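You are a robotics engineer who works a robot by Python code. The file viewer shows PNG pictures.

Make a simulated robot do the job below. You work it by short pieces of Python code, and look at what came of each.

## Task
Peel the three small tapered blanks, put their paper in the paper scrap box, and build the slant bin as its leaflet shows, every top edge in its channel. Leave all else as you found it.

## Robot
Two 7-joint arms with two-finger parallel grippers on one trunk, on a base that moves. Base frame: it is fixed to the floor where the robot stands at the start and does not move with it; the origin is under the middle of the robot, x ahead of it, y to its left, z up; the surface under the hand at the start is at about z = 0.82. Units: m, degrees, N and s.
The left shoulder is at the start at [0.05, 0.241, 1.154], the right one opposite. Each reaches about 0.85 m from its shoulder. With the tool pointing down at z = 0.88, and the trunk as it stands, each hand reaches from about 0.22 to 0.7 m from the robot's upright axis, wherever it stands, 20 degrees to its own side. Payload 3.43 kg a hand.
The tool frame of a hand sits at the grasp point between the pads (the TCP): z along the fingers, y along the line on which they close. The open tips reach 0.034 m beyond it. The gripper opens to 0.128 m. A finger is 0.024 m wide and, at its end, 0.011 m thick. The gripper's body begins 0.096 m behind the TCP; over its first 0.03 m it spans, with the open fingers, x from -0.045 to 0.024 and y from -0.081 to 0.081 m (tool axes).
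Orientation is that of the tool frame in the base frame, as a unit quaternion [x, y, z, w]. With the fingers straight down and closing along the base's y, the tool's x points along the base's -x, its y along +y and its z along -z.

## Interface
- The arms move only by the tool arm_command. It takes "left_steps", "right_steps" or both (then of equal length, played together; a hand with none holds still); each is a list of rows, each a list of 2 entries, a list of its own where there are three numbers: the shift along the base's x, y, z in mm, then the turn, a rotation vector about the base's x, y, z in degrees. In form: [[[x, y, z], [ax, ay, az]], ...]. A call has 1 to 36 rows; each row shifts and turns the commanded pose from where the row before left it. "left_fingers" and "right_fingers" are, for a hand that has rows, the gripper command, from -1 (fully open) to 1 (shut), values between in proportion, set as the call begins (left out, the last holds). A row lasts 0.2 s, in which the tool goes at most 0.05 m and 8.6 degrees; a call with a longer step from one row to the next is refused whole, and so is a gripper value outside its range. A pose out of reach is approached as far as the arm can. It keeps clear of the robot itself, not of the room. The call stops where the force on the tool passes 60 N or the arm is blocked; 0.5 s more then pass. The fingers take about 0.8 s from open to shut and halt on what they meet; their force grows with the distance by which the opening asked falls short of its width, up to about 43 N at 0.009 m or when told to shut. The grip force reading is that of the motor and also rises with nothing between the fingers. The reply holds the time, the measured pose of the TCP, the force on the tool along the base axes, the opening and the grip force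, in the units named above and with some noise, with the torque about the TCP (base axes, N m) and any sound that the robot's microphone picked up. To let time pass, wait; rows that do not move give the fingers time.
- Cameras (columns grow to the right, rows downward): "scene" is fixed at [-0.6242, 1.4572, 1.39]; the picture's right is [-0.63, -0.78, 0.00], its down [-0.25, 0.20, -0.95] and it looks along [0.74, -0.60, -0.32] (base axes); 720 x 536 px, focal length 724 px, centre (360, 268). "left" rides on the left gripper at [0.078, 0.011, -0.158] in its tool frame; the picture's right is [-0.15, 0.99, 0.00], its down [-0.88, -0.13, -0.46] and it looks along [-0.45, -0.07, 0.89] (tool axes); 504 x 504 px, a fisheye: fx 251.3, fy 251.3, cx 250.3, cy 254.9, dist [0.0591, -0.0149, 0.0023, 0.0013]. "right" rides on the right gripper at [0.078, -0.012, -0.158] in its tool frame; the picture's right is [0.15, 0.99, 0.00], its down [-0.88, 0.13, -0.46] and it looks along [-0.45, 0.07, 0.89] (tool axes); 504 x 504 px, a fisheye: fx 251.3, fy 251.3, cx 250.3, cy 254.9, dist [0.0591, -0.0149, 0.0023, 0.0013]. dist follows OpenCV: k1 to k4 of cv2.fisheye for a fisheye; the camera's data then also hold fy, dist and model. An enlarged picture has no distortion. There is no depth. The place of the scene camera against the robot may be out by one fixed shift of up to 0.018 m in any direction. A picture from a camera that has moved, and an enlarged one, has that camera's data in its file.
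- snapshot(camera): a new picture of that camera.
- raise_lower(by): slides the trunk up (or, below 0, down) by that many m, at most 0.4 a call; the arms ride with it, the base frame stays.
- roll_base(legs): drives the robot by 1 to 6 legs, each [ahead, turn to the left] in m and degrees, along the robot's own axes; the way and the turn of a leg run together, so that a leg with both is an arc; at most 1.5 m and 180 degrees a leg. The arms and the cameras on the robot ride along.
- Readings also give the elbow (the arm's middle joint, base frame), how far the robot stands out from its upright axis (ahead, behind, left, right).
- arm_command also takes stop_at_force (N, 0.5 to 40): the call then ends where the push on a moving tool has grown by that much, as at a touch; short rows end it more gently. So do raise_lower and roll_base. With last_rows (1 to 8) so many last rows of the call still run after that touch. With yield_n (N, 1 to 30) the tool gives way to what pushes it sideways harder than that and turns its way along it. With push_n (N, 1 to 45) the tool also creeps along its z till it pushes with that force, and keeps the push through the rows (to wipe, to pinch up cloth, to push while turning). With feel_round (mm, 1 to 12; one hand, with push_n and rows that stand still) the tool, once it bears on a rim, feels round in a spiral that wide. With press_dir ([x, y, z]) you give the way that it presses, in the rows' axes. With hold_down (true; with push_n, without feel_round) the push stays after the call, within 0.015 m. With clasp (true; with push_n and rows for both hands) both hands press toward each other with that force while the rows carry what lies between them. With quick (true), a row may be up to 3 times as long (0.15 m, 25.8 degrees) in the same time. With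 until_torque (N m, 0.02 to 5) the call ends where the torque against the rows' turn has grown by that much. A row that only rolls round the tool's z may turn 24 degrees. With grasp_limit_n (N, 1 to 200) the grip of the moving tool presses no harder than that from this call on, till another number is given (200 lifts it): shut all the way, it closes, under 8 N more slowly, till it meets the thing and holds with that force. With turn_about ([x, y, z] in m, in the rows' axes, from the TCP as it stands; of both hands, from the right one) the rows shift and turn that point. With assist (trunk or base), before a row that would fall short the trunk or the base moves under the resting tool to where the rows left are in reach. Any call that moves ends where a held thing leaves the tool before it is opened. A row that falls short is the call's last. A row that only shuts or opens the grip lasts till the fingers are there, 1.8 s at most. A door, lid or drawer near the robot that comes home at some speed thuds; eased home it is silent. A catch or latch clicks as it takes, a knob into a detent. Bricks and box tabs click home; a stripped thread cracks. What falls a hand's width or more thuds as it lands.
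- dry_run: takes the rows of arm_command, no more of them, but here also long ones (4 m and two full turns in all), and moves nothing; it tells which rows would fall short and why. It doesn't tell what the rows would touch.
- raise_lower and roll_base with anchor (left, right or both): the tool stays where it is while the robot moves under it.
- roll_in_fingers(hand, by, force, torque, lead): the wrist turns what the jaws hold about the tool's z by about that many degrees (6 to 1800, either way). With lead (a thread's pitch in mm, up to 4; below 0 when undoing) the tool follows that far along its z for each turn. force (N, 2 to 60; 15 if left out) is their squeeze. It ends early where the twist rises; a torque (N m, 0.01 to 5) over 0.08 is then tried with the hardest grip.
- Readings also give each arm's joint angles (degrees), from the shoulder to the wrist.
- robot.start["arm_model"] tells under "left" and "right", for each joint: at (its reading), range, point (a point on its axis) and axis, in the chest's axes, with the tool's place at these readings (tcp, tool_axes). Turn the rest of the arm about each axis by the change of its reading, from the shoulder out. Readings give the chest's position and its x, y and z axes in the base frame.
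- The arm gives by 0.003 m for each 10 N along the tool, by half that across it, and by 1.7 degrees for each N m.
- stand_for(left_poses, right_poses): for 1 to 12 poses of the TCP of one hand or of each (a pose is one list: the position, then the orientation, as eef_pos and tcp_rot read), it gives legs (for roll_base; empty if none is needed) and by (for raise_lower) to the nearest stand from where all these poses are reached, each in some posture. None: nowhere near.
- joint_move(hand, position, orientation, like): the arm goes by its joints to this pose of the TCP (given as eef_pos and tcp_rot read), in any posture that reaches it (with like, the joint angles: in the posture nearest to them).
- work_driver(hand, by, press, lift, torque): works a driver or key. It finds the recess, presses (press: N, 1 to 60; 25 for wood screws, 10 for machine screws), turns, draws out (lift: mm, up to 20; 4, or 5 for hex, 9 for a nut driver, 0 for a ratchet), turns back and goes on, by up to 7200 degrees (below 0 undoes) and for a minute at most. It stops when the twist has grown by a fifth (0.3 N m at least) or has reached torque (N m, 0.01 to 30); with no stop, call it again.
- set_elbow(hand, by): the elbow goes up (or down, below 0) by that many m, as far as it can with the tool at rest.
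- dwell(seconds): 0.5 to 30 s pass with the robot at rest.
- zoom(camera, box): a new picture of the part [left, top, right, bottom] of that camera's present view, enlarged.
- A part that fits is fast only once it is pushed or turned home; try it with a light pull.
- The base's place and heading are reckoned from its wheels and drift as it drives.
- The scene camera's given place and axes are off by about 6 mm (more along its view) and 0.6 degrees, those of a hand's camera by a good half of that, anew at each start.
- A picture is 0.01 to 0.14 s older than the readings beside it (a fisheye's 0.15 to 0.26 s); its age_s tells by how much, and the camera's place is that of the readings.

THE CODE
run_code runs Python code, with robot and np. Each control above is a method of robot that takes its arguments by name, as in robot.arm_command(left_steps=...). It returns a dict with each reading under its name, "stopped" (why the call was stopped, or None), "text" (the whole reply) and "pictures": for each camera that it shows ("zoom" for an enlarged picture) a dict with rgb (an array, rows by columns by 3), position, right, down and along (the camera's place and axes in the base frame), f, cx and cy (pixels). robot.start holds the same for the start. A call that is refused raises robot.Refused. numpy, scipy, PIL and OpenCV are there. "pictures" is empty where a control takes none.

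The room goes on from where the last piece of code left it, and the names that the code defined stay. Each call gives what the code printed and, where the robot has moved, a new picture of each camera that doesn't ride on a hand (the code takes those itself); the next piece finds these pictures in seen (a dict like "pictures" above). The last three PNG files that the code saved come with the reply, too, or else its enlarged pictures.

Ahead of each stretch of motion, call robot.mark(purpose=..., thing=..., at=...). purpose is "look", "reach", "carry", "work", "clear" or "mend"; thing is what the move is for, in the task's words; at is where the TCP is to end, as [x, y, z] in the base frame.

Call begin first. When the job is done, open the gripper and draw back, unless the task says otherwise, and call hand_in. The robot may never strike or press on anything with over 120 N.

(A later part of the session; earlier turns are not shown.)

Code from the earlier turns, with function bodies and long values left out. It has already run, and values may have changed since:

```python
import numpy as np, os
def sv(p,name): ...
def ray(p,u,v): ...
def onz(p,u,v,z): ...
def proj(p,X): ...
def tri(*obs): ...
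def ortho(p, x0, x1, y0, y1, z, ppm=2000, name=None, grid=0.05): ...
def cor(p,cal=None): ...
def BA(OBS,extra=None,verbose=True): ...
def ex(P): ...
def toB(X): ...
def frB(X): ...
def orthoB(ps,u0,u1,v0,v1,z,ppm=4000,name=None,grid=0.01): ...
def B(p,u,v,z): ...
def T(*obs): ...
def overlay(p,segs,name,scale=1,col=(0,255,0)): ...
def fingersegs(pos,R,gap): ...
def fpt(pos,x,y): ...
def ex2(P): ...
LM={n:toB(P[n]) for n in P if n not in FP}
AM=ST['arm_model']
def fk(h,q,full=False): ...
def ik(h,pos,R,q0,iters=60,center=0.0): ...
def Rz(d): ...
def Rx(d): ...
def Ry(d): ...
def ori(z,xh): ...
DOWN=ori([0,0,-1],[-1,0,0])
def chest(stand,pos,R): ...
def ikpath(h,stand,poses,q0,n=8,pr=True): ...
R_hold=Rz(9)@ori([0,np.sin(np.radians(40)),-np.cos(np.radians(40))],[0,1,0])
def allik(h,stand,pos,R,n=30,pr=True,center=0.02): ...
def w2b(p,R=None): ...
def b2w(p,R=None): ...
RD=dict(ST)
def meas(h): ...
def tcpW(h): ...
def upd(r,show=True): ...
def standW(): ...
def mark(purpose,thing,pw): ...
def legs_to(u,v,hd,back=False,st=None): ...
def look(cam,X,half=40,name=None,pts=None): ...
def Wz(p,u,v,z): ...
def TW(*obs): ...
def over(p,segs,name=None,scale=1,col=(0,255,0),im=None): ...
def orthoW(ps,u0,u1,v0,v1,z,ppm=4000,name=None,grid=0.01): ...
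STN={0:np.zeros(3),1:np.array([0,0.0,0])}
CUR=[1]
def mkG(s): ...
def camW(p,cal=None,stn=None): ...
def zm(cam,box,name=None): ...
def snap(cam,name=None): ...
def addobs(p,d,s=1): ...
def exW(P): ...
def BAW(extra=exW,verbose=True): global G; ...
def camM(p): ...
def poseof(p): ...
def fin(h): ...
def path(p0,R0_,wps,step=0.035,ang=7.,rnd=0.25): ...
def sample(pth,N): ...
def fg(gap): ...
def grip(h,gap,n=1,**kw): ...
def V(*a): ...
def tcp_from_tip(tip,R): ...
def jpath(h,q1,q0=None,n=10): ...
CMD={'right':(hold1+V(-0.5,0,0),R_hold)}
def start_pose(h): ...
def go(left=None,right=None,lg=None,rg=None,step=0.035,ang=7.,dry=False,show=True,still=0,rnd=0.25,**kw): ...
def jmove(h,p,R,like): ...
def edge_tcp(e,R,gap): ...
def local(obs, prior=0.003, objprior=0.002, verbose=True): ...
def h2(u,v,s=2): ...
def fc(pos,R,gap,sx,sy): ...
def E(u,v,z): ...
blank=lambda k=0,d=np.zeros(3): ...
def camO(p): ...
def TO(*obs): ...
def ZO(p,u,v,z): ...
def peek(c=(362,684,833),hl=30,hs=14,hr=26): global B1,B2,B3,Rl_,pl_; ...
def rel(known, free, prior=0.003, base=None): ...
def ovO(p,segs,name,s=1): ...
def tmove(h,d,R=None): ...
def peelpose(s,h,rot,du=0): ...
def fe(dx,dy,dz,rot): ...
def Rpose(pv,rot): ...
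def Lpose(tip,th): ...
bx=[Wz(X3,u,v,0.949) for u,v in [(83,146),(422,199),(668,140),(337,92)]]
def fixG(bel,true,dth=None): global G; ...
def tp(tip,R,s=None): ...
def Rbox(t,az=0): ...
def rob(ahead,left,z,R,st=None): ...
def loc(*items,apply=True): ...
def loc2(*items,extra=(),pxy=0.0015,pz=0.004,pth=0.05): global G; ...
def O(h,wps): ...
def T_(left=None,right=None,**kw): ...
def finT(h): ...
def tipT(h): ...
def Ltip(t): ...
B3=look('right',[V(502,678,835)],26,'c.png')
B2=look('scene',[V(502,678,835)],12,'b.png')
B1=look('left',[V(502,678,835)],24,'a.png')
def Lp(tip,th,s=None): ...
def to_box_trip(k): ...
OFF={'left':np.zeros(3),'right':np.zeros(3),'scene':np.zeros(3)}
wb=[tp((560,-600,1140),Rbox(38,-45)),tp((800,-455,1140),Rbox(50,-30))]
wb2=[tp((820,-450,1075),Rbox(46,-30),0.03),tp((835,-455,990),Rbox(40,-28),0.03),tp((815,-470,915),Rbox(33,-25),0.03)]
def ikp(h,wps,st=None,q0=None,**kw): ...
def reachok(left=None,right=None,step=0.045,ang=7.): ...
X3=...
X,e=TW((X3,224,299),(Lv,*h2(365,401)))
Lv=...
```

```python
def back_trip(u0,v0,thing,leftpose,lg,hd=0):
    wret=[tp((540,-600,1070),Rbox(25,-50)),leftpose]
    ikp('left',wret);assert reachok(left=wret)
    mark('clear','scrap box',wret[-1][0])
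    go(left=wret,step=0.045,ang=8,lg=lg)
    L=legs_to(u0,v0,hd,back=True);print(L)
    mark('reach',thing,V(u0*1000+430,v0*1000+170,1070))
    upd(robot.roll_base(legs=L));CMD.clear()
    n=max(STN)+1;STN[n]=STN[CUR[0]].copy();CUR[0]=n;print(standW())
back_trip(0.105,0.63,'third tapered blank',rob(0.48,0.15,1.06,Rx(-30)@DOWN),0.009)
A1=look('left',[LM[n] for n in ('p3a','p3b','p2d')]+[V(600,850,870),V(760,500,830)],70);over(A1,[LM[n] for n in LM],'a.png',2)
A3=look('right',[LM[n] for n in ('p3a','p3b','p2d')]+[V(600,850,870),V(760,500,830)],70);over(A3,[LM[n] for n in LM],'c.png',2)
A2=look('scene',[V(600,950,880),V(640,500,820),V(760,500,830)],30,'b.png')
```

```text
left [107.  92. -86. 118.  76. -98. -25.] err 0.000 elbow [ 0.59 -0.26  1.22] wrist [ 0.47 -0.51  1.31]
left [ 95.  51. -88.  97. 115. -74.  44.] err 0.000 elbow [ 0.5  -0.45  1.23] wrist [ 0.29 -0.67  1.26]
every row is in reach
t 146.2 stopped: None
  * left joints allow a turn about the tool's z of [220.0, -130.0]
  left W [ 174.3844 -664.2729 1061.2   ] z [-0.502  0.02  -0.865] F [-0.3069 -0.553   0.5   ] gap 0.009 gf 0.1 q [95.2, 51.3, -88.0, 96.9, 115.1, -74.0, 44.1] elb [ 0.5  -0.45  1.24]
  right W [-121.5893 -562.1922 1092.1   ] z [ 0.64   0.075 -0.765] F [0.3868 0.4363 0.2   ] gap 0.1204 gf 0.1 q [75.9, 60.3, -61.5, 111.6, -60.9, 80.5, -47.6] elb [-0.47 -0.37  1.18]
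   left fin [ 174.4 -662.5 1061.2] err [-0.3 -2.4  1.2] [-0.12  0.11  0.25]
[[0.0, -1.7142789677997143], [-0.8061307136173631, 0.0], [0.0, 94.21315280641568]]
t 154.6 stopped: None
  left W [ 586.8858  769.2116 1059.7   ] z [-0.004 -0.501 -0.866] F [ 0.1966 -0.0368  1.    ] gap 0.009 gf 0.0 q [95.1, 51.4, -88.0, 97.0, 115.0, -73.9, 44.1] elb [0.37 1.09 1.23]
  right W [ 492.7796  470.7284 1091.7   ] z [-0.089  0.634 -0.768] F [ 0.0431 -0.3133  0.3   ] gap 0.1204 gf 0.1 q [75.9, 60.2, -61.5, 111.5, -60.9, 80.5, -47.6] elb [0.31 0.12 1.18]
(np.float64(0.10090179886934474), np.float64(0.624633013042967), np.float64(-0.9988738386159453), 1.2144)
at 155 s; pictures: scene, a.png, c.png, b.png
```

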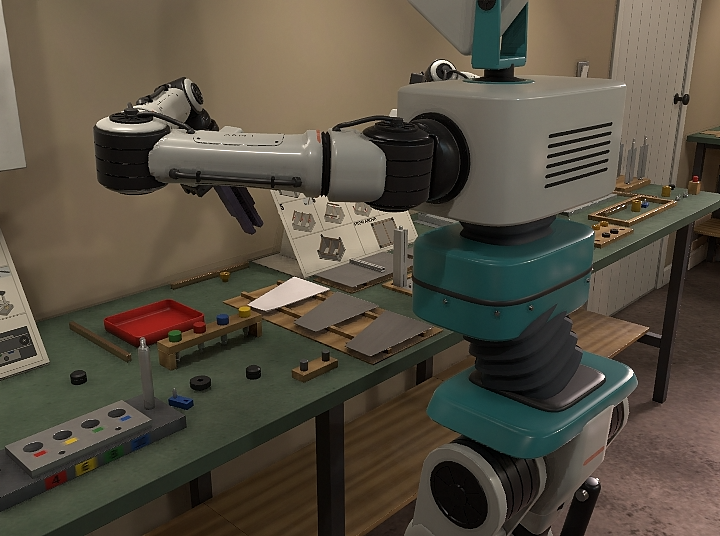

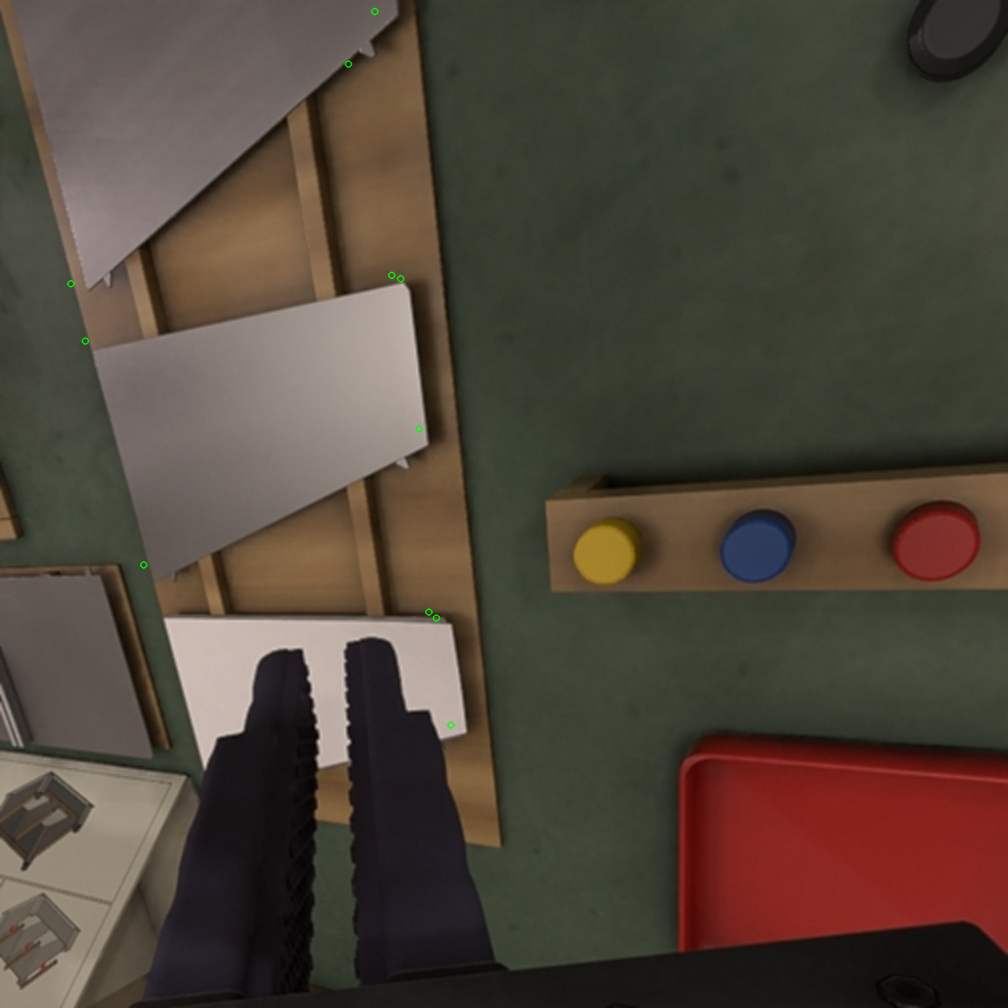

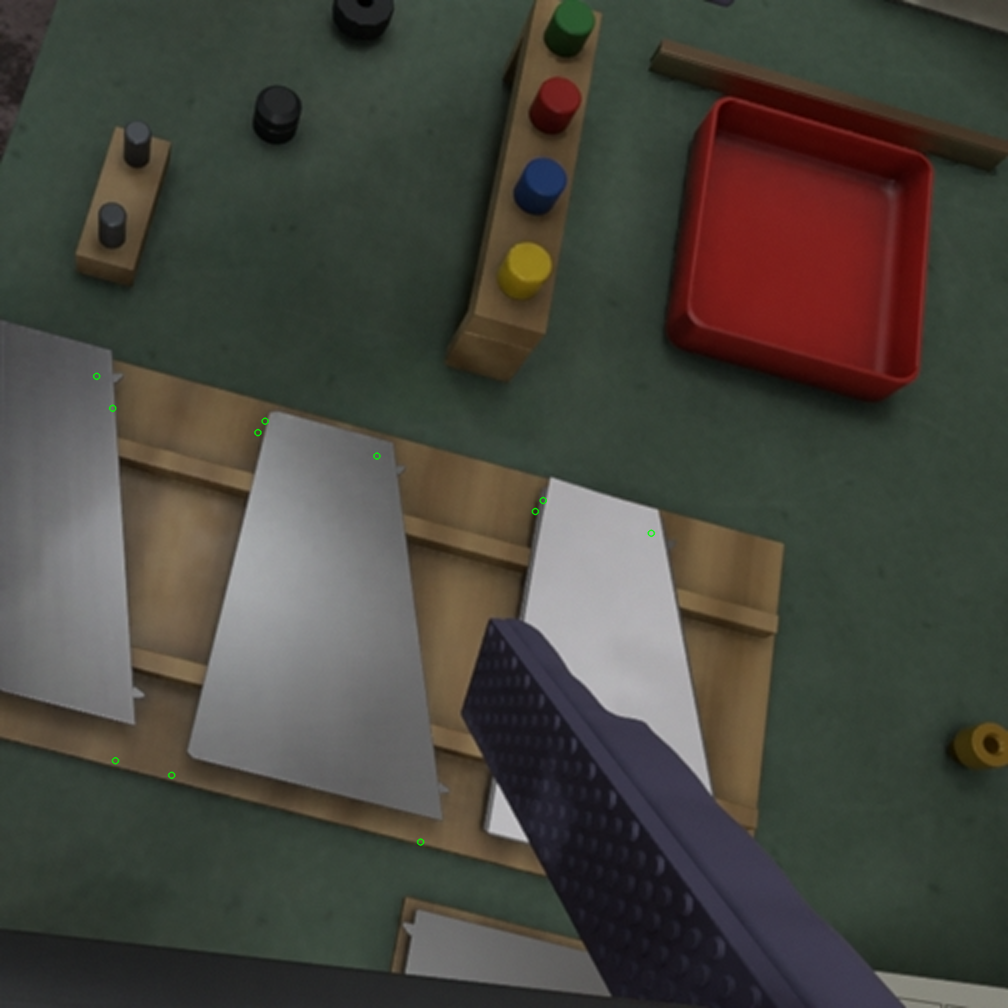

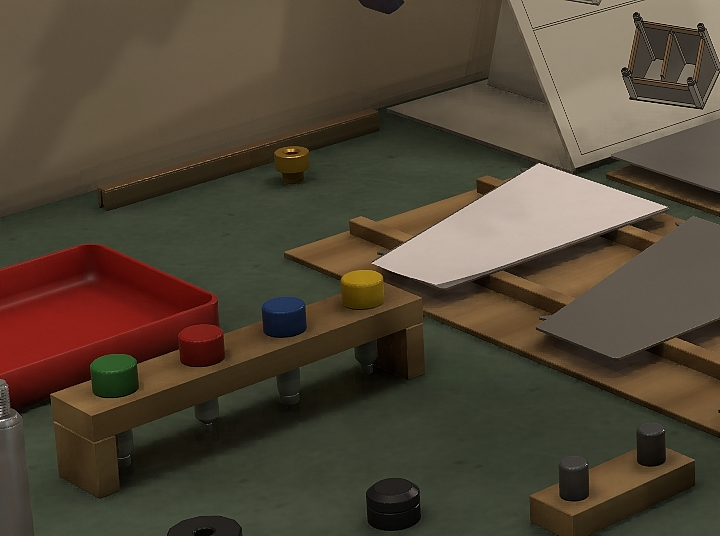

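```python
LM['p3d']=LM['p2d']+V(142.5,0.2,0);LM['p3c']=LM['p2c']+V(142.5,0.2,0);LM['boardBL']=Wz(A2,285,252,0.8208);print(LM['boardBL'])
oL=dict(p3a=(452,623),p3b=(467,733),p3d=(165,618),boardBL=(501,847));oR=dict(p3a=(550,477),p3b=(658,509),p3d=(488,831),boardBL=(784,543))
loc2((A1,oL,2),(A3,oR,2));print(standW())
print('yellow',TO((A2,363,278),(A1,*h2(604,554)),(A3,*h2(528,264))))
print('bar far corner',TO((A1,*h2(552,591)),(A3,*h2(545,334))),'near',TO((A1,*h2(546,500)),(A3,*h2(470,315)),(A2,423,297)))
print('cap3',TO((A2,394,486),(A3,*h2(278,103)),(A1,*h2(965,20))))
print('knob',TO((A2,292,151),(A3,*h2(992,743))))
hold3=tcp_from_tip(V(399.2+285.1,581.5,832),R_hold)
R_sc=Rx(-47)@DOWN
ikp('right',[(hold3+V(0,-8,70),R_hold),(hold3,R_hold)]);ikp('left',[tp((642,690,850),R_sc),tp((642,680,834),R_sc),Lp((670,600,1005),24)]);
```

```text
[0.7729 0.6896 0.8208]
fix -0.87 [-1.9585 -2.9868] res [0.]
res [0.1 0.8 0.  0.6 0.4 0.7 0.5 1.1] OFF [-0.3  1.6 -3.3] [ 0.3 -1.6 -0.9]
(np.float64(0.09894330384313668), np.float64(0.6216462155982452), np.float64(-1.86873270779859), 1.2144)
yellow (array([598.2534, 764.6278, 874.2942]), array([0.3478, 0.5562, 0.3346]))
bar far corner (array([616.272 , 740.1536, 861.3513]), array([0.4324, 0.4324])) near (array([579.9362, 740.0082, 861.2809]), array([0.2004, 0.8113, 0.6697]))
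cap3 (array([462.8332, 855.6027, 834.0669]), array([0.152 , 0.2649, 0.3646]))
knob (array([875.8843, 605.9488, 837.6471]), array([0.9708, 0.9708]))
right [ 73.  16. -71.  44. -72.  79. -81.] err 0.000 elbow [0.43 0.3  1.13] wrist [0.71 0.4  1.11]
right [ 68.  10. -71.  32. -73.  75. -90.] err 0.000 elbow [0.43 0.33 1.1 ] wrist [0.71 0.41 1.04]
left [ 67.  40. -86.  72. 124. -54.  13.] err 0.000 elbow [0.39 1.04 1.12] wrist [0.64 0.89 1.03]
left [ 66.  38. -86.  70. 124. -53.  12.] err 0.000 elbow [0.4  1.03 1.11] wrist [0.64 0.88 1.02]
left [ 97.  17. -95.  65. 113. -72.  47.] err 0.000 elbow [0.46 0.92 1.25] wrist [0.67 0.71 1.25]
at 155 s; pictures: none, as the robot has not moved
```

```python
zt=R_sc[:,2];yt=R_sc[:,1]
be3=LM['b3a']+V(0,2,0);tgt=be3+V(6,0,0)-0.0022*yt-0.0003*zt
pre=tcp_from_tip(tgt-0.009*zt+V(0,0,2),R_sc)
wr=[(hold3+V(-5,-8,70),R_hold),(hold3+V(0,0,12),R_hold,0.02)];wl=[(pre+V(0,8,55),R_sc),(pre,R_sc,0.02)]
assert reachok(left=O('left',wl),right=O('right',wr))
mark('reach','third tapered blank',hold3)
T_(right=wr,left=wl,still=2)
pl_,Rl_=fin('left');pr_,Rr_=fin('right');g=RD['left_finger_gap'];gr=RD['right_finger_gap']
A1=look('left',[LM['p3a']],24,'a.png')
A2=look('scene',[LM['p3a'],fc(pr_,Rr_,gr,1,1),fc(pr_,Rr_,gr,-1,-1)],25,'b.png')
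A3=look('right',[LM['p3a'],LM['p3b']],42,'c.png')
print(proj(camW(A2),[fc(pr_+OFF['right'],Rr_,gr,sx,sy) for sx,sy in ((1,1),(-1,1),(1,-1))]+[fc(pl_+OFF['left'],Rl_,g,1,1),fc(pl_+OFF['left'],Rl_,g,1,-1),LM['b3a'],LM['p3c']]))
```

```text
every row is in reach
t 157.6 stopped: None
  * left_mean force [0.23, 0.27, -0.57]
  * right_mean force [-0.33, -0.01, 0.0]
  * left joints allow a turn about the tool's z of [190.0, -180.0]
  * right joints allow a turn about the tool's z of [260.0, -80.0]
  left W [645.8233 709.4617 869.8   ] z [-0.004 -0.733 -0.681] F [ 0.1349 -0.8437  0.5   ] gap 0.009 gf 0.1 q [64.7, 38.4, -83.0, 69.9, 121.9, -55.0, 13.2] elb [0.4  1.03 1.11]
  right W [687.1387 558.5333 872.2   ] z [-0.096  0.634 -0.767] F [-0.1775 -0.3721  0.8   ] gap 0.1204 gf 0.0 q [67.8, 12.3, -70.7, 36.8, -74.0, 75.3, -86.6] elb [0.43 0.32 1.11]
   left fin [644.7 709.5 868.2] err [ 0.3  1.  -0.1] [-0.04  0.34 -0.07]
   right fin [686.1 560.4 871.5] err [-1.4 -1.1  0.5] [-0.24  0.03 -0.31]
[[100.5298 114.1865]
 [161.284  157.8255]
 [571.2496 233.6007]
 [ 97.8306 439.0034]
 [125.5296 390.6708]
 [129.5796 444.5595]
 [404.1631  73.6676]]
at 158 s; pictures: scene, a.png, b.png, c.png
```

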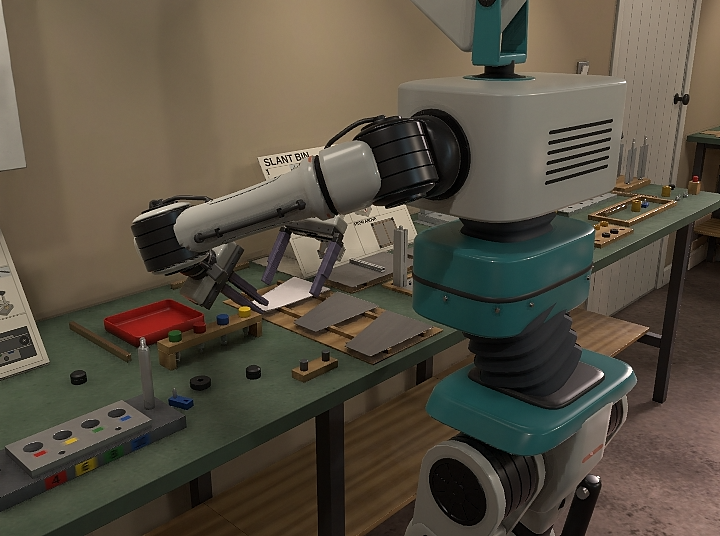

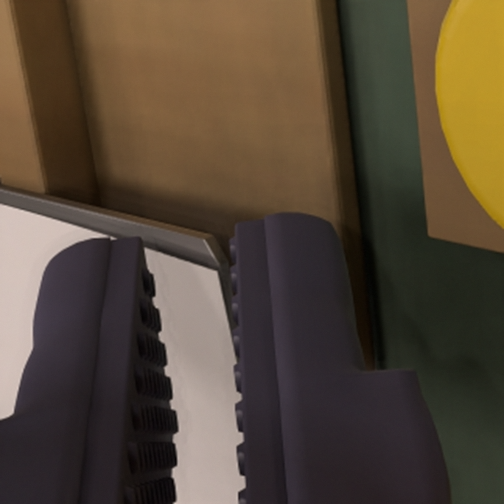

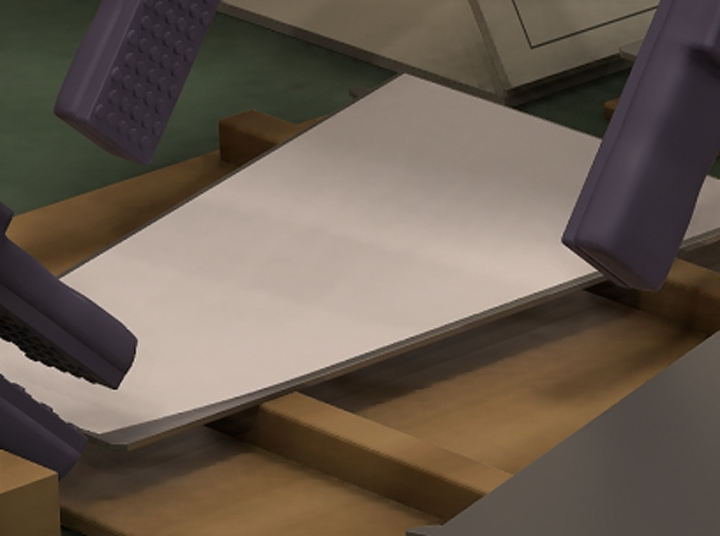

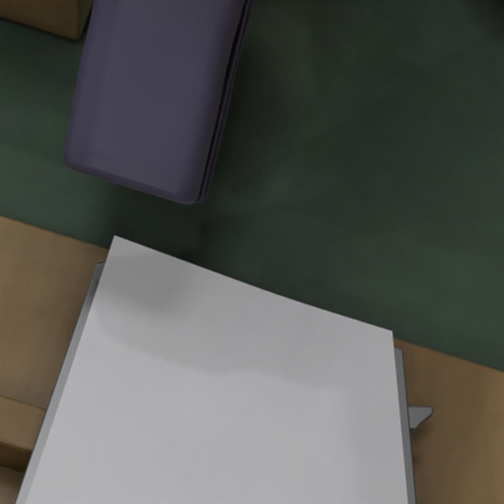

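```python
obs=[(A1,'obj',LM['p3a'],218,271),(A1,'obj',LM['b3a'],205,236),
(A2,'left',fc(pl_,Rl_,g,1,1),88,439),(A2,'left',fc(pl_,Rl_,g,1,-1),117,390),(A2,'obj',LM['b3a'],126,445),(A2,'obj',LM['p3a'],100,433),
(A3,'obj',LM['p3a'],114,235),(A3,'obj',LM['p3b'],392,331),(A3,'obj',LM['b3a'],96,264),(A3,'left',fc(pl_,Rl_,g,-1,-1),194,205),
(A2,'right',fc(pr_,Rr_,gr,1,1),87,123),(A2,'right',fc(pr_,Rr_,gr,-1,1),148,166),(A2,'right',fc(pr_,Rr_,gr,1,-1),562,241),(A2,'obj',LM['p3c'],404,73)]
dL,dR,dO=local(obs,objprior=0.0007);OFF['left']=dL;OFF['right']=dR
rt=pr_+dR;t0=pl_+dL+0.034*Rl_[:,2];print('right err',(rt-hold3)*1000,'left tip err',(t0-tgt-dO)*1000)
tR=CMD['right'][0]+(hold3+np.r_[dO[:2],0]-rt)
wl=(CMD['left'][0]+(tgt+dO-0.0055*zt-t0),R_sc)
go(right=[(tR,R_hold)],left=[wl],step=0.006)
grip('right',0,grasp_limit_n=22)
peek((644,681,835),24,12,22)
```

```text
res [0.4 0.2 0.3 0.1 0.2 0.3 0.4 0.6 0.4 0.2 0.5 0.5 0.4 0.5] dL [-1.1418  4.4215 -1.9317] dR [-1.8858  3.1302 -0.9818] dObj [0.4243 0.3361 0.056 ]
right err [-3.4918  3.5893 12.4297] left tip err [-1.197  10.0415  9.3072]
t 158.7 stopped: None
  * left joints allow a turn about the tool's z of [190.0, -180.0]
  * right joints allow a turn about the tool's z of [260.0, -80.0]
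  left W [646.9838 703.6142 862.4   ] z [-0.004 -0.733 -0.681] F [-0.3537 -0.2344  0.3   ] gap 0.009 gf 0.0 q [64.3, 37.1, -83.0, 68.7, 121.6, -54.7, 12.9] elb [0.4  1.02 1.11]
  right W [690.8188 556.0521 859.5   ] z [-0.098  0.634 -0.767] F [-0.0398 -0.196  -0.1   ] gap 0.1204 gf 0.1 q [67.7, 9.8, -70.4, 30.8, -73.6, 75.8, -90.5] elb [0.43 0.33 1.11]
   left fin [647.  702.7 863.4] err [1.4 0.1 0.6] [-0.05  0.3  -0.1 ]
   right fin [690.1 557.8 859. ] err [-1.3 -0.5  0.4] [-0.11  0.1  -0.27]
t 160.4 stopped: None
  * left_mean force [0.07, 0.13, 0.09]
  * right_mean force [0.05, -0.06, 0.07]
  * right joints allow a turn about the tool's z of [260.0, -80.0]
  left W [647.1017 703.6923 862.5   ] z [-0.004 -0.733 -0.681] F [-0.5695 -0.2926  0.1   ] gap 0.009 gf 0.0 q [64.3, 37.1, -83.0, 68.7, 121.6, -54.7, 12.9] elb [0.4  1.02 1.11]
  right W [691.8968 555.8333 858.9   ] z [-0.105  0.632 -0.768] F [ 0.1193  0.588  -0.2   ] gap 0.0984 gf 21.2 q [68.0, 8.9, -70.4, 28.9, -73.5, 76.5, -91.7] elb [0.43 0.34 1.11]
edge now [645.8322 685.4276 835.0911]
at 160 s; pictures: scene, a.png, b.png, c.png
```

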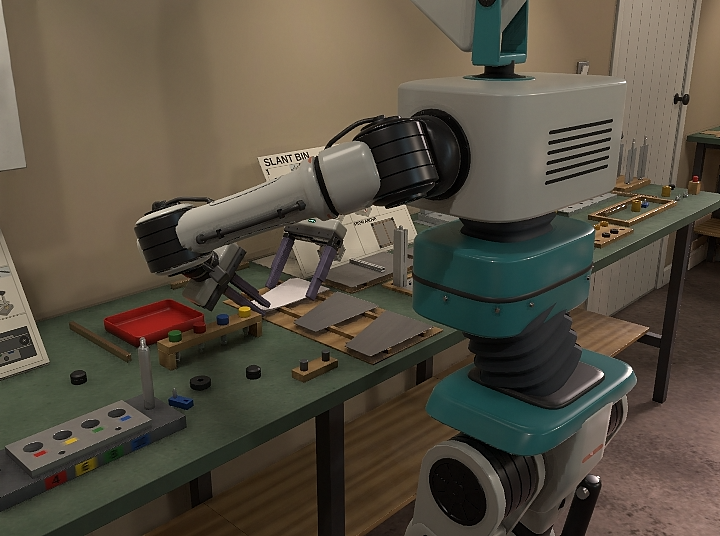

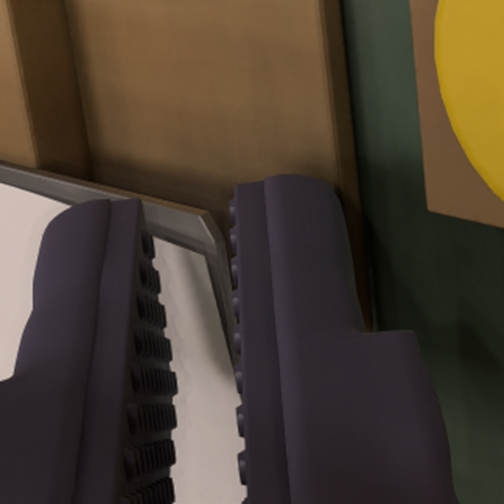

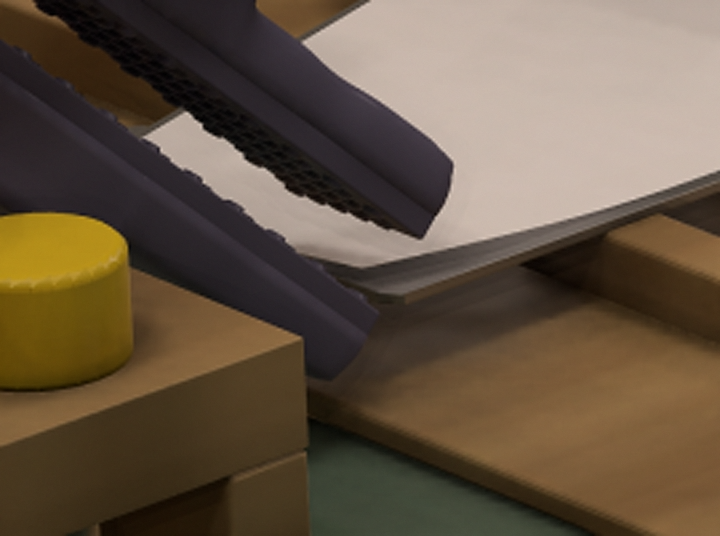

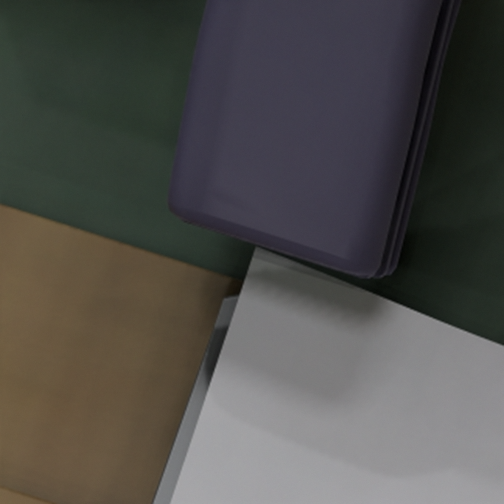

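```python
g=RD['left_finger_gap']
Q=rel([(B2,'left',fc(pl_,Rl_,g,1,1),381,316),(B2,'left',fc(pl_,Rl_,g,1,-1),423,239),(B3,'left',fc(pl_,Rl_,g,-1,1),391,276),(B3,'left',fc(pl_,Rl_,g,-1,-1),377,278)],
 {'pc':[(B2,360,268),(B3,256,247),(B1,207,255)],'ba':[(B2,404,297),(B3,222,298),(B1,201,213)]},prior=0.002)
for n in Q: print(n,(Q[n]*1000).round(1),'tool',(Rl_.T@(Q[n]-pl_-OFF['left'])*1000).round(1))
bt=Rl_.T@(Q['ba']+V(0,2,0)-pl_-OFF['left'])*1000;print('blank edge in tool',bt.round(1))
if 37<bt[2]<41.5 and abs(bt[1]-2.3)<2.5:
    w=tmove('left',(-0.5,bt[1]-2.6,bt[2]-34.3));mark('reach','paper corner of third blank',w[0])
    go(left=[w],step=0.003,still=1)
    B3=look('right',[V(644,681,835)],22,'c.png');B2=look('scene',[V(644,681,835)],12,'b.png');B1=look('left',[V(644,681,835)],24,'a.png')
```

```text
res [0.4 0.2 0.7 0.1 0.2 0.3 0.2 0.2 0.3 0.2] dL [-1.5  4.9 -3.3] dR [-2.5  3.3 -3.4]
pc [641.8 683.  835.8] tool [ 3.7  0.9 34.8]
ba [639.1 678.2 831.5] tool [ 6.4  0.8 41.1]
blank edge in tool [ 6.4  2.2 39.7]
t 161.1 stopped: None
  * left joints allow a turn about the tool's z of [190.0, -180.0]
  left W [648.1116 700.1202 858.2   ] z [-0.004 -0.733 -0.681] F [ 0.4133  0.5284 -0.4   ] gap 0.009 gf 0.2 q [64.0, 36.3, -83.0, 68.1, 121.4, -54.4, 12.8] elb [0.4  1.02 1.1 ]
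  right W [691.8968 555.8333 858.9   ] z [-0.105  0.632 -0.768] F [-1.2172 -0.4673 -0.7   ] gap 0.0984 gf 20.8 q [68.0, 9.0, -70.4, 29.0, -73.5, 76.5, -91.7] elb [0.43 0.34 1.11]
   left fin [647.1 700.1 858. ] err [ 1.   1.8 -1.4] [ 0.05  0.36 -0.12]
at 161 s; pictures: scene, c.png, b.png, a.png
```

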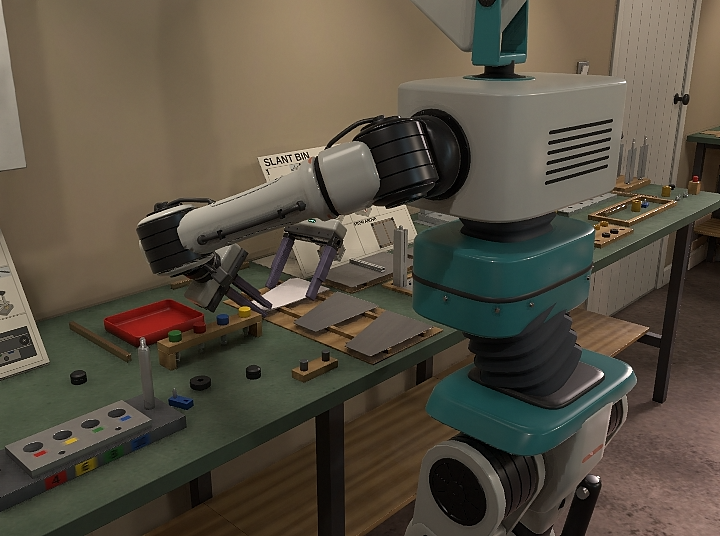

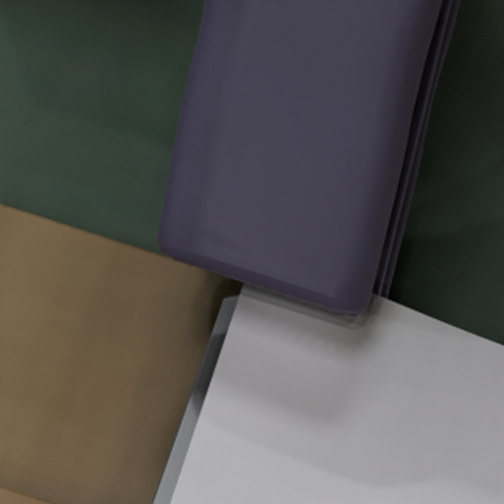

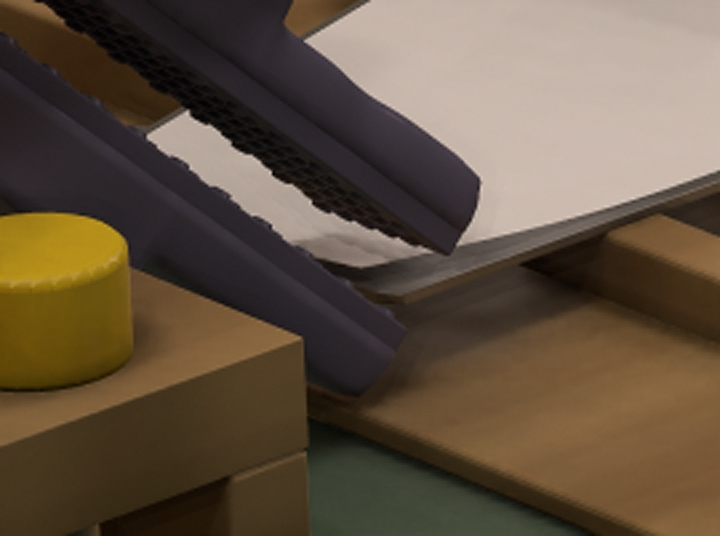

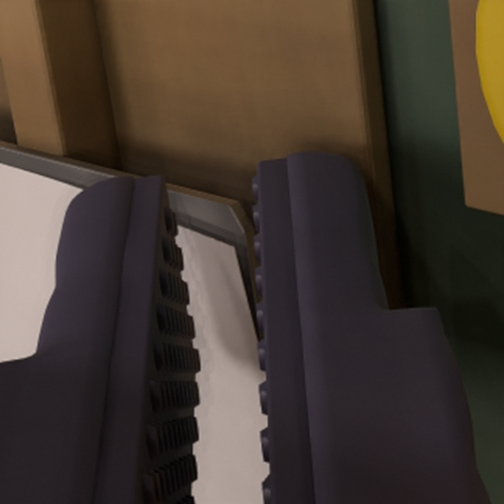

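```python
mark('work','paper of third blank',Lp((649,650,882),33)[0])
c_before=CMD['left']
grip('left',0,n=1)
if 0.0008<RD['left_finger_gap']<0.0022:
    _sp=start_pose
    start_pose=lambda h: c_before if h=='left' else _sp(h)
    T_(left=[Lp((644,676,844),46,0.003),Lp((646,667,858),40,0.005),Lp((649,649,882),33,0.007)],ang=4,still=1)
    start_pose=_sp
A2=look('scene',[V(638,690,830),V(757,510,825),V(638,510,825),V(650,650,900)],40,'b.png')
A1=look('left',[V(638,690,832),V(757,560,832),V(638,560,832)],60,'a.png')
```

```text
t 161.9 stopped: None
  * left_mean force [0.05, -1.09, 4.01]
  * right_mean force [0.47, 0.15, 0.36]
  * left joints allow a turn about the tool's z of [190.0, -180.0]
  left W [648.221  697.1389 866.6   ] z [-0.002 -0.742 -0.67 ] F [-0.1675 -3.8434  8.7   ] gap 0.0012 gf 43.0 q [63.9, 36.3, -82.4, 68.2, 122.1, -54.4, 12.1] elb [0.4  1.02 1.1 ]
  right W [690.2506 556.2694 860.7   ] z [-0.104  0.635 -0.766] F [0.2599 1.7839 0.7   ] gap 0.0984 gf 21.4 q [68.0, 8.8, -70.4, 28.8, -73.4, 76.5, -91.7] elb [0.43 0.34 1.11]
t 165.4 stopped: None
  * left joints allow a turn about the tool's z of [210.0, -140.0]
  left W [651.5223 664.1233 912.1   ] z [ 0.003 -0.546 -0.838] F [-0.865  -0.7428  0.    ] gap 0.0012 gf 43.1 q [78.4, 31.0, -91.0, 75.3, 107.8, -58.1, 37.6] elb [0.44 1.   1.16]
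  right W [691.3457 555.1288 858.5   ] z [-0.103  0.631 -0.769] F [ 0.784  -0.1591  0.2   ] gap 0.0984 gf 20.7 q [68.0, 8.9, -70.4, 28.9, -73.5, 76.5, -91.6] elb [0.43 0.34 1.11]
   left fin [651.  661.4 913.2] err [ 0.5 -1.2 -0.7] [ 0.13 -0.04 -0.07]
at 165 s; pictures: scene, b.png, a.png
```

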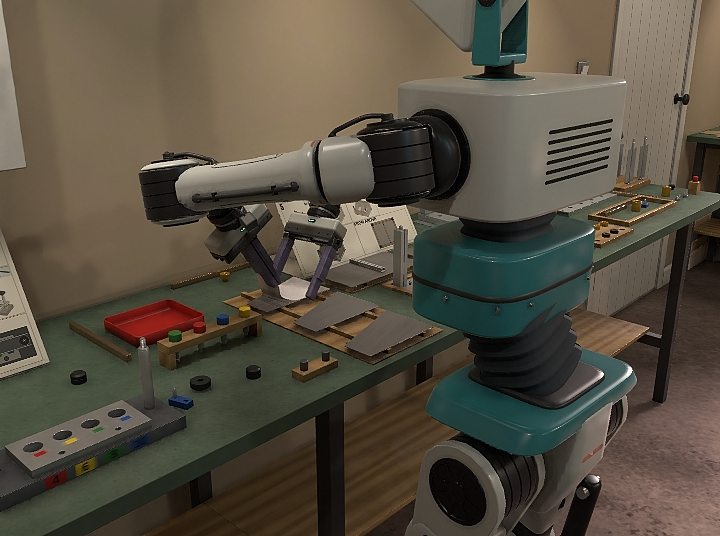

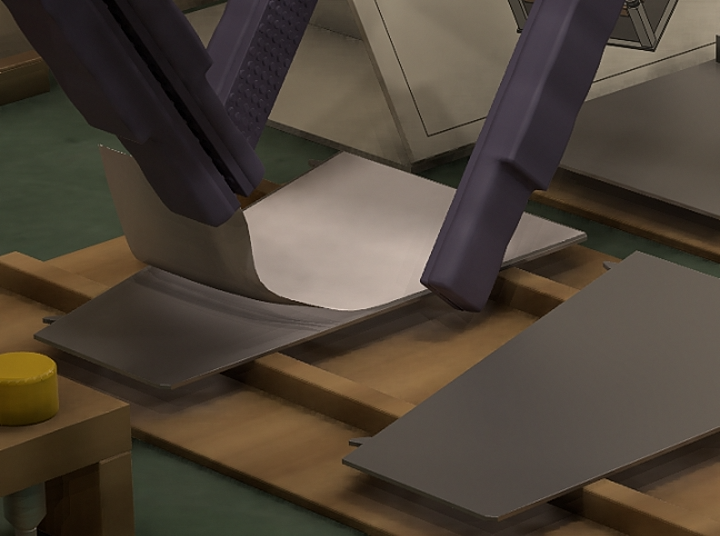

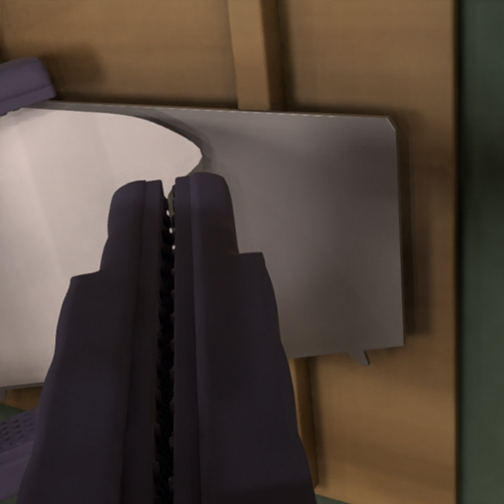

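```python
wl=[Lp((654,625,920),28),Lp((660,604,965),26),Lp((665,597,1005),24),Lp((665,610,1042),22)]
assert reachok(left=O('left',wl),step=0.009)
mark('work','paper of third blank',wl[-1][0])
T_(left=wl,step=0.009,ang=3,still=1)
A2=look('scene',[V(638,690,830),V(757,510,825),V(638,510,825),V(665,600,1040)],40,'b.png')
A1=look('left',[V(638,690,832),V(757,510,832),V(638,510,832)],70,'a.png')
```

```text
every row is in reach
t 170.3 stopped: None
  * left joints allow a turn about the tool's z of [220.0, -130.0]
  left W [ 668.6394  620.2438 1078.2   ] z [ 0.001 -0.369 -0.929] F [-0.9403  0.3948  0.5   ] gap 0.0012 gf 42.6 q [99.4, 16.9, -91.2, 64.4, 111.6, -78.7, 49.2] elb [0.46 0.92 1.27]
  right W [691.1497 555.1686 858.5   ] z [-0.104  0.631 -0.769] F [-0.1577 -0.2741  0.6   ] gap 0.0984 gf 20.8 q [68.3, 9.3, -71.6, 29.5, -72.4, 76.2, -91.5] elb [0.43 0.34 1.11]
   left fin [ 667.5  618.5 1077.6] err [1.1 0.7 0.8] [-0.04  0.05  0.08]
at 170 s; pictures: scene, b.png, a.png
```

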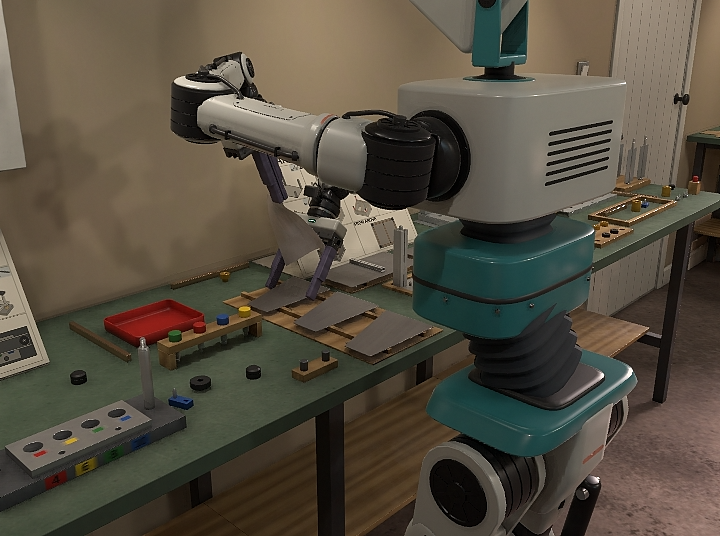

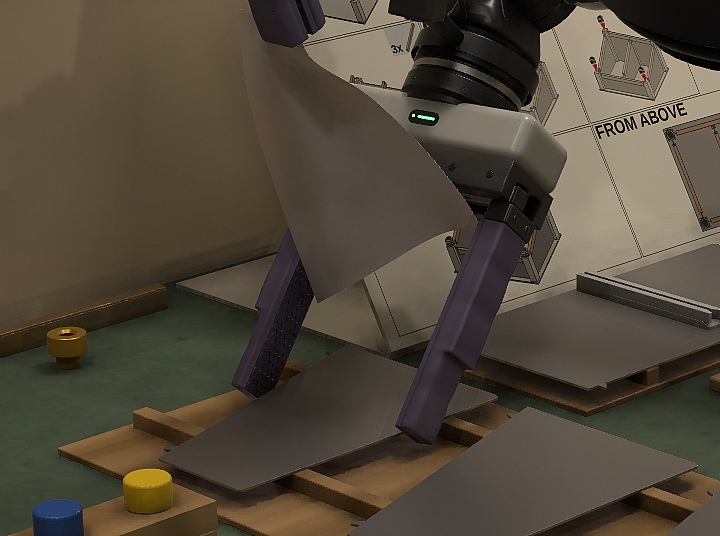

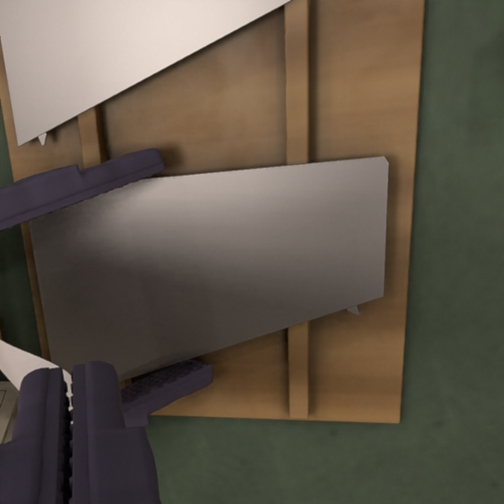

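```python
stB=(0.10,0.41,0,1.214)
def Rflip(s,sg,p0=0,p1=90): return Ry(-(p0+(p1-p0)*s))@Rz(sg*180*s)@DOWN
print(Rflip(1,1).round(2))
qR0=[76,40,-70,100,-75,90,-100]
for sg in (1,-1):
    print('sign',sg)
    wps=[tp((677,343,1000),Rflip(0,sg,8)),tp((677,343,832),Rflip(0,sg,8)),tp((660,330,1030),Rflip(0,sg,8))]+[tp((660-100*s,330-92*s,1030+60*np.sin(np.pi*s)),Rflip(s,sg,8,82)) for s in (0.25,0.5,0.75,1)]+[tp((560,238,883),Rflip(1,sg,8,82))]
    ikp('right',wps,stB,qR0)
```

```text
[[ 0. -0.  1.]
 [-0. -1.  0.]
 [ 1. -0. -0.]]
sign 1
right [  91.   15.  -81.   70.  -99.   94. -125.] err 0.000 elbow [0.45 0.11 1.22] wrist [0.64 0.34 1.27]
right [  75.   14.  -87.   67. -109.   79. -126.] err 0.000 elbow [0.45 0.12 1.14] wrist [0.64 0.34 1.1 ]
right [  94.   18.  -81.   76.  -96.   97. -123.] err 0.000 elbow [0.45 0.09 1.24] wrist [0.62 0.33 1.3 ]
right [ 105.   31.  -90.  105. -101.   87. -151.] err 0.000 elbow [0.42 0.02 1.29] wrist [0.51 0.31 1.31]
right [ 146.   25. -134.  129. -109.   53. -164.] err 0.000 elbow [0.32 0.05 1.45] wrist [0.42 0.28 1.28]
right [ 144.   14. -146.  143. -147.   71. -168.] err 0.037 elbow [0.34 0.1  1.45] wrist [0.36 0.27 1.2 ]
right [ 122.  -15. -146.  143. -155.  110. -171.] err 0.177 elbow [0.41 0.26 1.36] wrist [0.29 0.31 1.09]
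right [  93.  -13. -146.  128. -163.  114. -171.] err 0.256 elbow [0.45 0.25 1.21] wrist [0.26 0.35 1.  ]
sign -1
right [  91.   15.  -81.   70.  -99.   94. -125.] err 0.000 elbow [0.45 0.11 1.22] wrist [0.64 0.34 1.27]
right [  75.   14.  -87.   67. -109.   79. -126.] err 0.000 elbow [0.45 0.12 1.14] wrist [0.64 0.34 1.1 ]
right [  94.   18.  -81.   76.  -96.   97. -123.] err 0.000 elbow [0.45 0.09 1.24] wrist [0.62 0.33 1.3 ]
right [  94.   30.  -77.  105. -108.   96.  -63.] err 0.000 elbow [0.43 0.03 1.24] wrist [0.51 0.31 1.31]
right [  91.   39.  -76.  129. -126.   98.   -7.] err 0.000 elbow [ 0.4  -0.01  1.22] wrist [0.42 0.28 1.28]
right [ 124.   34. -128.  143. -149.   86.   78.] err 0.034 elbow [0.38 0.01 1.35] wrist [0.36 0.26 1.19]
right [ 114.    3. -146.  143. -163.  114.  165.] err 0.081 elbow [0.44 0.17 1.32] wrist [0.3  0.29 1.09]
right [  88.   -4. -146.  125. -163.  114.  171.] err 0.154 elbow [0.46 0.2  1.19] wrist [0.28 0.33 0.98]
at 170 s; pictures: none, as the robot has not moved
```

```python
stB=(0.10,0.36,0,1.214)
def Rgive(b): return Rx(b)@Rz(-90)@DOWN
def Rrecv(b): return Rx(-(90-b))@DOWN
b=55;Pg=V(460,310,1040);tt=Rx(b)@np.array([0,1.,0])
print('right back wall');ikp('right',[tp((677,343,900),DOWN),tp((677,343,832),DOWN),tp((660,335,1000),DOWN),tp(Pg*1000,Rgive(b))],stB,qR0)
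qL0=[100,50,-90,105,118,-70,45]
print('left');ikp('left',[tp((Pg+0.048*tt)*1000,Rrecv(b)),tp((563,238,1075),Rz(-90)@DOWN),tp((563,238,932),Rz(-90)@DOWN)],stB,qL0)
print('right front wall');ikp('right',[tp((677,77,832),DOWN),tp((660,77,1000),DOWN),tp(Pg*1000,Rgive(b))],stB,qR0)
print('left');ikp('left',[tp((Pg+0.025*tt)*1000,Rrecv(b)),tp((374,238,990),Rz(90)@DOWN),tp((374,238,872),Rz(90)@DOWN)],stB,qL0)
print('left alt');ikp('left',[tp((Pg+0.025*tt)*1000,Rrecv(b))],stB,qL0)
print('panels: left gives')
Pp=V(450,440,1030)
for k in (0,2): ikp('left',[tp((402+142*k,592,825),Rz(90)@DOWN),tp((402+100*k,580,960),Rz(90)@DOWN),tp(Pp*1000,Rx(-55)@DOWN)],stB,qL0)
t2=Rx(-55)@np.array([0,-1.,0])
print('right receives');
for sg in (1,-1):
    ikp('right',[tp((420,330,1080),Rx(15)@Rz(-90)@DOWN),tp((Pp+0.03*t2+V(-32,0,0))*1000,Rx(35)@Rz(180)@DOWN),tp((470,300,1060),Rx(15)@Rz(-90)@DOWN),tp((500,113,1040),DOWN),tp((500,113,900),DOWN),tp((500,363,1040),DOWN),tp((500,363,900),DOWN)],stB,qR0);break
```

```text
right back wall
right [  83.    0.  -85.   48.  -98.   89. -133.] err 0.000 elbow [0.46 0.14 1.18] wrist [0.68 0.34 1.17]
right [  77.   -2.  -88.   42. -101.   82. -135.] err 0.000 elbow [0.45 0.15 1.15] wrist [0.68 0.34 1.1 ]
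right [  93.    5.  -84.   56.  -91.   97. -128.] err 0.000 elbow [0.46 0.11 1.23] wrist [0.66 0.33 1.27]
right [ 53.  62. -51. 126. -69.  58. -38.] err 0.000 elbow [ 0.29 -0.15  1.13] wrist [0.46 0.09 1.19]
left
left [106.  40. -91. 120. 112. -58.  79.] err 0.000 elbow [0.39 0.78 1.28] wrist [0.46 0.49 1.3 ]
left [109. -14. -92.  52. 108. -96. -23.] err 0.000 elbow [0.43 0.51 1.31] wrist [0.56 0.24 1.34]
left [ 92. -12. -95.  59.  95. -86. -19.] err 0.000 elbow [0.45 0.52 1.22] wrist [0.56 0.24 1.2 ]
right front wall
right [  77.   36.  -88.   63.  -97.   80. -152.] err 0.000 elbow [ 0.41 -0.04  1.16] wrist [0.68 0.08 1.1 ]
right [  95.   40.  -88.   73.  -88.   96. -147.] err 0.000 elbow [ 0.4  -0.07  1.24] wrist [0.66 0.08 1.27]
right [ 74.  66. -76. 126. -61.  48. -44.] err 0.000 elbow [ 0.29 -0.16  1.18] wrist [0.46 0.09 1.19]
left
left [105.  37. -93. 120. 109. -55.  81.] err 0.000 elbow [0.4  0.77 1.28] wrist [0.46 0.48 1.28]
left [ 145.  -21. -120.   98.  153.  -50.  169.] err 0.000 elbow [0.32 0.47 1.44] wrist [0.37 0.24 1.26]
left [ 133.  -22. -130.   99.  144.  -35.  171.] err 0.085 elbow [0.36 0.47 1.4 ] wrist [0.42 0.27 1.18]
left alt
left [105.  37. -93. 120. 109. -55.  81.] err 0.000 elbow [0.4  0.77 1.28] wrist [0.46 0.48 1.28]
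panels: left gives
left [ 36.  59. -58. 133.  60. -95. 156.] err 0.000 elbow [0.26 0.86 1.08] wrist [0.4  0.59 1.09]
left [ 79.  61. -74. 139.  91. -98. 167.] err 0.000 elbow [0.31 0.86 1.19] wrist [0.4  0.58 1.23]
left [ 53.  70. -55. 127. 118. -55.  43.] err 0.009 elbow [0.25 0.89 1.15] wrist [0.45 0.66 1.18]
left [  88.   26. -113.   60.  101.  -69.  122.] err 0.000 elbow [0.44 0.72 1.2 ] wrist [0.69 0.59 1.1 ]
left [ 107.   40. -111.   92.  103.  -80.  138.] err 0.000 elbow [0.39 0.79 1.28] wrist [0.6  0.58 1.23]
left [ 90.  73. -96. 127. 129. -45.  34.] err 0.000 elbow [0.26 0.89 1.21] wrist [0.45 0.66 1.18]
right receives
right [ 98.  32. -72. 122. -73.  90.   4.] err 0.000 elbow [ 0.42 -0.03  1.26] wrist [0.42 0.26 1.34]
right [ 93.  32. -80. 126. -84.  63.  95.] err 0.000 elbow [ 0.42 -0.03  1.23] wrist [0.42 0.27 1.28]
right [ 95.  37. -74. 116. -76.  90.  -8.] err 0.000 elbow [ 0.41 -0.05  1.24] wrist [0.47 0.23 1.32]
right [ 105.   57.  -90.  115.  -77.   98. -121.] err 0.000 elbow [ 0.33 -0.13  1.26] wrist [0.5  0.11 1.31]
right [  84.   58.  -92.  117.  -96.   86. -121.] err 0.000 elbow [ 0.33 -0.13  1.2 ] wrist [0.5  0.11 1.17]
right [101.  13. -85.  96. -79.  96. -96.] err 0.000 elbow [0.45 0.07 1.27] wrist [0.5  0.36 1.31]
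right [ 85.  13. -92.  98. -96.  88. -95.] err 0.000 elbow [0.45 0.07 1.18] wrist [0.5  0.36 1.17]
at 170 s; pictures: none, as the robot has not moved
```

```python
def best(h,st,pose,q0):
    p1,R1=chest(st,*pose[:2]);q,ep,er=ik(h,p1,R1,q0,120,0.01);rg=np.array(AM[h]['range'])
    return q.round(),round(float(np.min(np.minimum(q-rg[:,0],rg[:,1]-q)))),round(ep*1000)
qr=[90,20,-85,80,-90,90,-100];ql=[100,10,-95,80,100,-85,0]
for st in [(0.10,0.36,0,1.214),(0.11,0.36,-6,1.214),(0.10,0.37,-10,1.214)]:
    print(st)
    for nm,h,pose,q0 in [('R pick back','right',tp((677,343,832),DOWN),qr),('L pick back','left',tp((677,343,832),DOWN),ql),('R pick front','right',tp((677,77,832),DOWN),qr),
        ('L ins back hi','left',tp((563,238,1075),Rz(-90)@DOWN),ql),('R ins back hi','right',tp((563,238,1075),Rz(-90)@DOWN),[90,20,-85,80,-90,90,-10]),
        ('L ins front hi','left',tp((374,238,960),Rz(-90)@DOWN),ql),('L ins front lo','left',tp((374,238,872),Rz(-90)@DOWN),ql),
        ('L pick 1','left',tp((402,600,825),Rz(90)@DOWN),[60,50,-70,130,80,-90,140]),('L pick 3','left',tp((690,590,825),Rz(90)@DOWN),[88,26,-100,60,100,-70,120]),('R ins left','right',tp((500,363,900),DOWN),qr)]:
        print('  ',nm,*best(h,st,pose,q0))
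```

```text
(0.1, 0.36, 0, 1.214)
   R pick back [  79.   -2.  -92.   42.  -96.   80. -135.] 21 0
   L pick back [ 75. -10. -79.  32.  70. -84.  42.] 13 0
   R pick front [  80.   35.  -95.   63.  -92.   77. -152.] 20 0
   L ins back hi [108. -14. -91.  52. 108. -96. -23.] 9 0
   R ins back hi [113.  30. -97.  93. -70.  93. -28.] 22 0
   L ins front hi [ 95. -10. -91.  99.  95. -87.  19.] 13 0
   L ins front lo [ 77.  -9. -93.  97.  77. -91.  17.] 14 0
   L pick 1 [ 27.  57. -47. 133.  58. -99. 151.] 11 0
   L pick 3 [ 72.  27. -79.  58.  75. -84. 120.] 31 0
   R ins left [ 85.  13. -92.  98. -96.  88. -95.] 27 0
(0.11, 0.36, -6, 1.214)
   R pick back [  78.  -13.  -93.   31.  -96.   80. -141.] 10 0
   L pick back [ 74.   5. -81.  53.  73. -86.  53.] 28 0
   R pick front [  81.   26.  -96.   57.  -91.   77. -154.] 18 0
   L ins back hi [109.  -4. -92.  65. 109. -95. -14.] 19 0
   R ins back hi [112.  22. -96.  89. -70.  93. -30.] 22 0
   L ins front hi [ 99.  -5. -94. 105.  98. -83.  25.] 18 0
   L ins front lo [  86.   -6. -100.  103.   84.  -81.   26.] 17 0
   L pick 1 [   6.   60.  -28.  140.   55. -100.  152.] 4 0
   L pick 3 [ 71.  40. -81.  71.  77. -83. 127.] 32 0
   R ins left [ 85.   6. -92.  94. -95.  88. -98.] 27 0
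(0.1, 0.37, -10, 1.214)
   R pick back [  78.  -22.  -91.    9.  -97.   79. -154.] 1 46
   L pick back [ 74.   9. -81.  55.  74. -86.  55.] 29 0
   R pick front [  81.   16.  -96.   43.  -90.   78. -162.] 10 0
   L ins back hi [109.  -1. -93.  66. 109. -95. -13.] 20 0
   R ins back hi [111.  17. -96.  82. -70.  93. -36.] 22 0
   L ins front hi [ 99.  -2. -94. 105.  97. -84.  26.] 21 0
   L ins front lo [  86.   -3. -100.  103.   84.  -81.   26.] 20 0
   L pick 1 [  -2.   60.  -20.  141.   54. -101.  153.] 3 0
   L pick 3 [ 71.  44. -81.  73.  78. -82. 129.] 33 0
   R ins left [  85.    3.  -92.   89.  -95.   87. -103.] 26 0
at 170 s; pictures: none, as the robot has not moved
```

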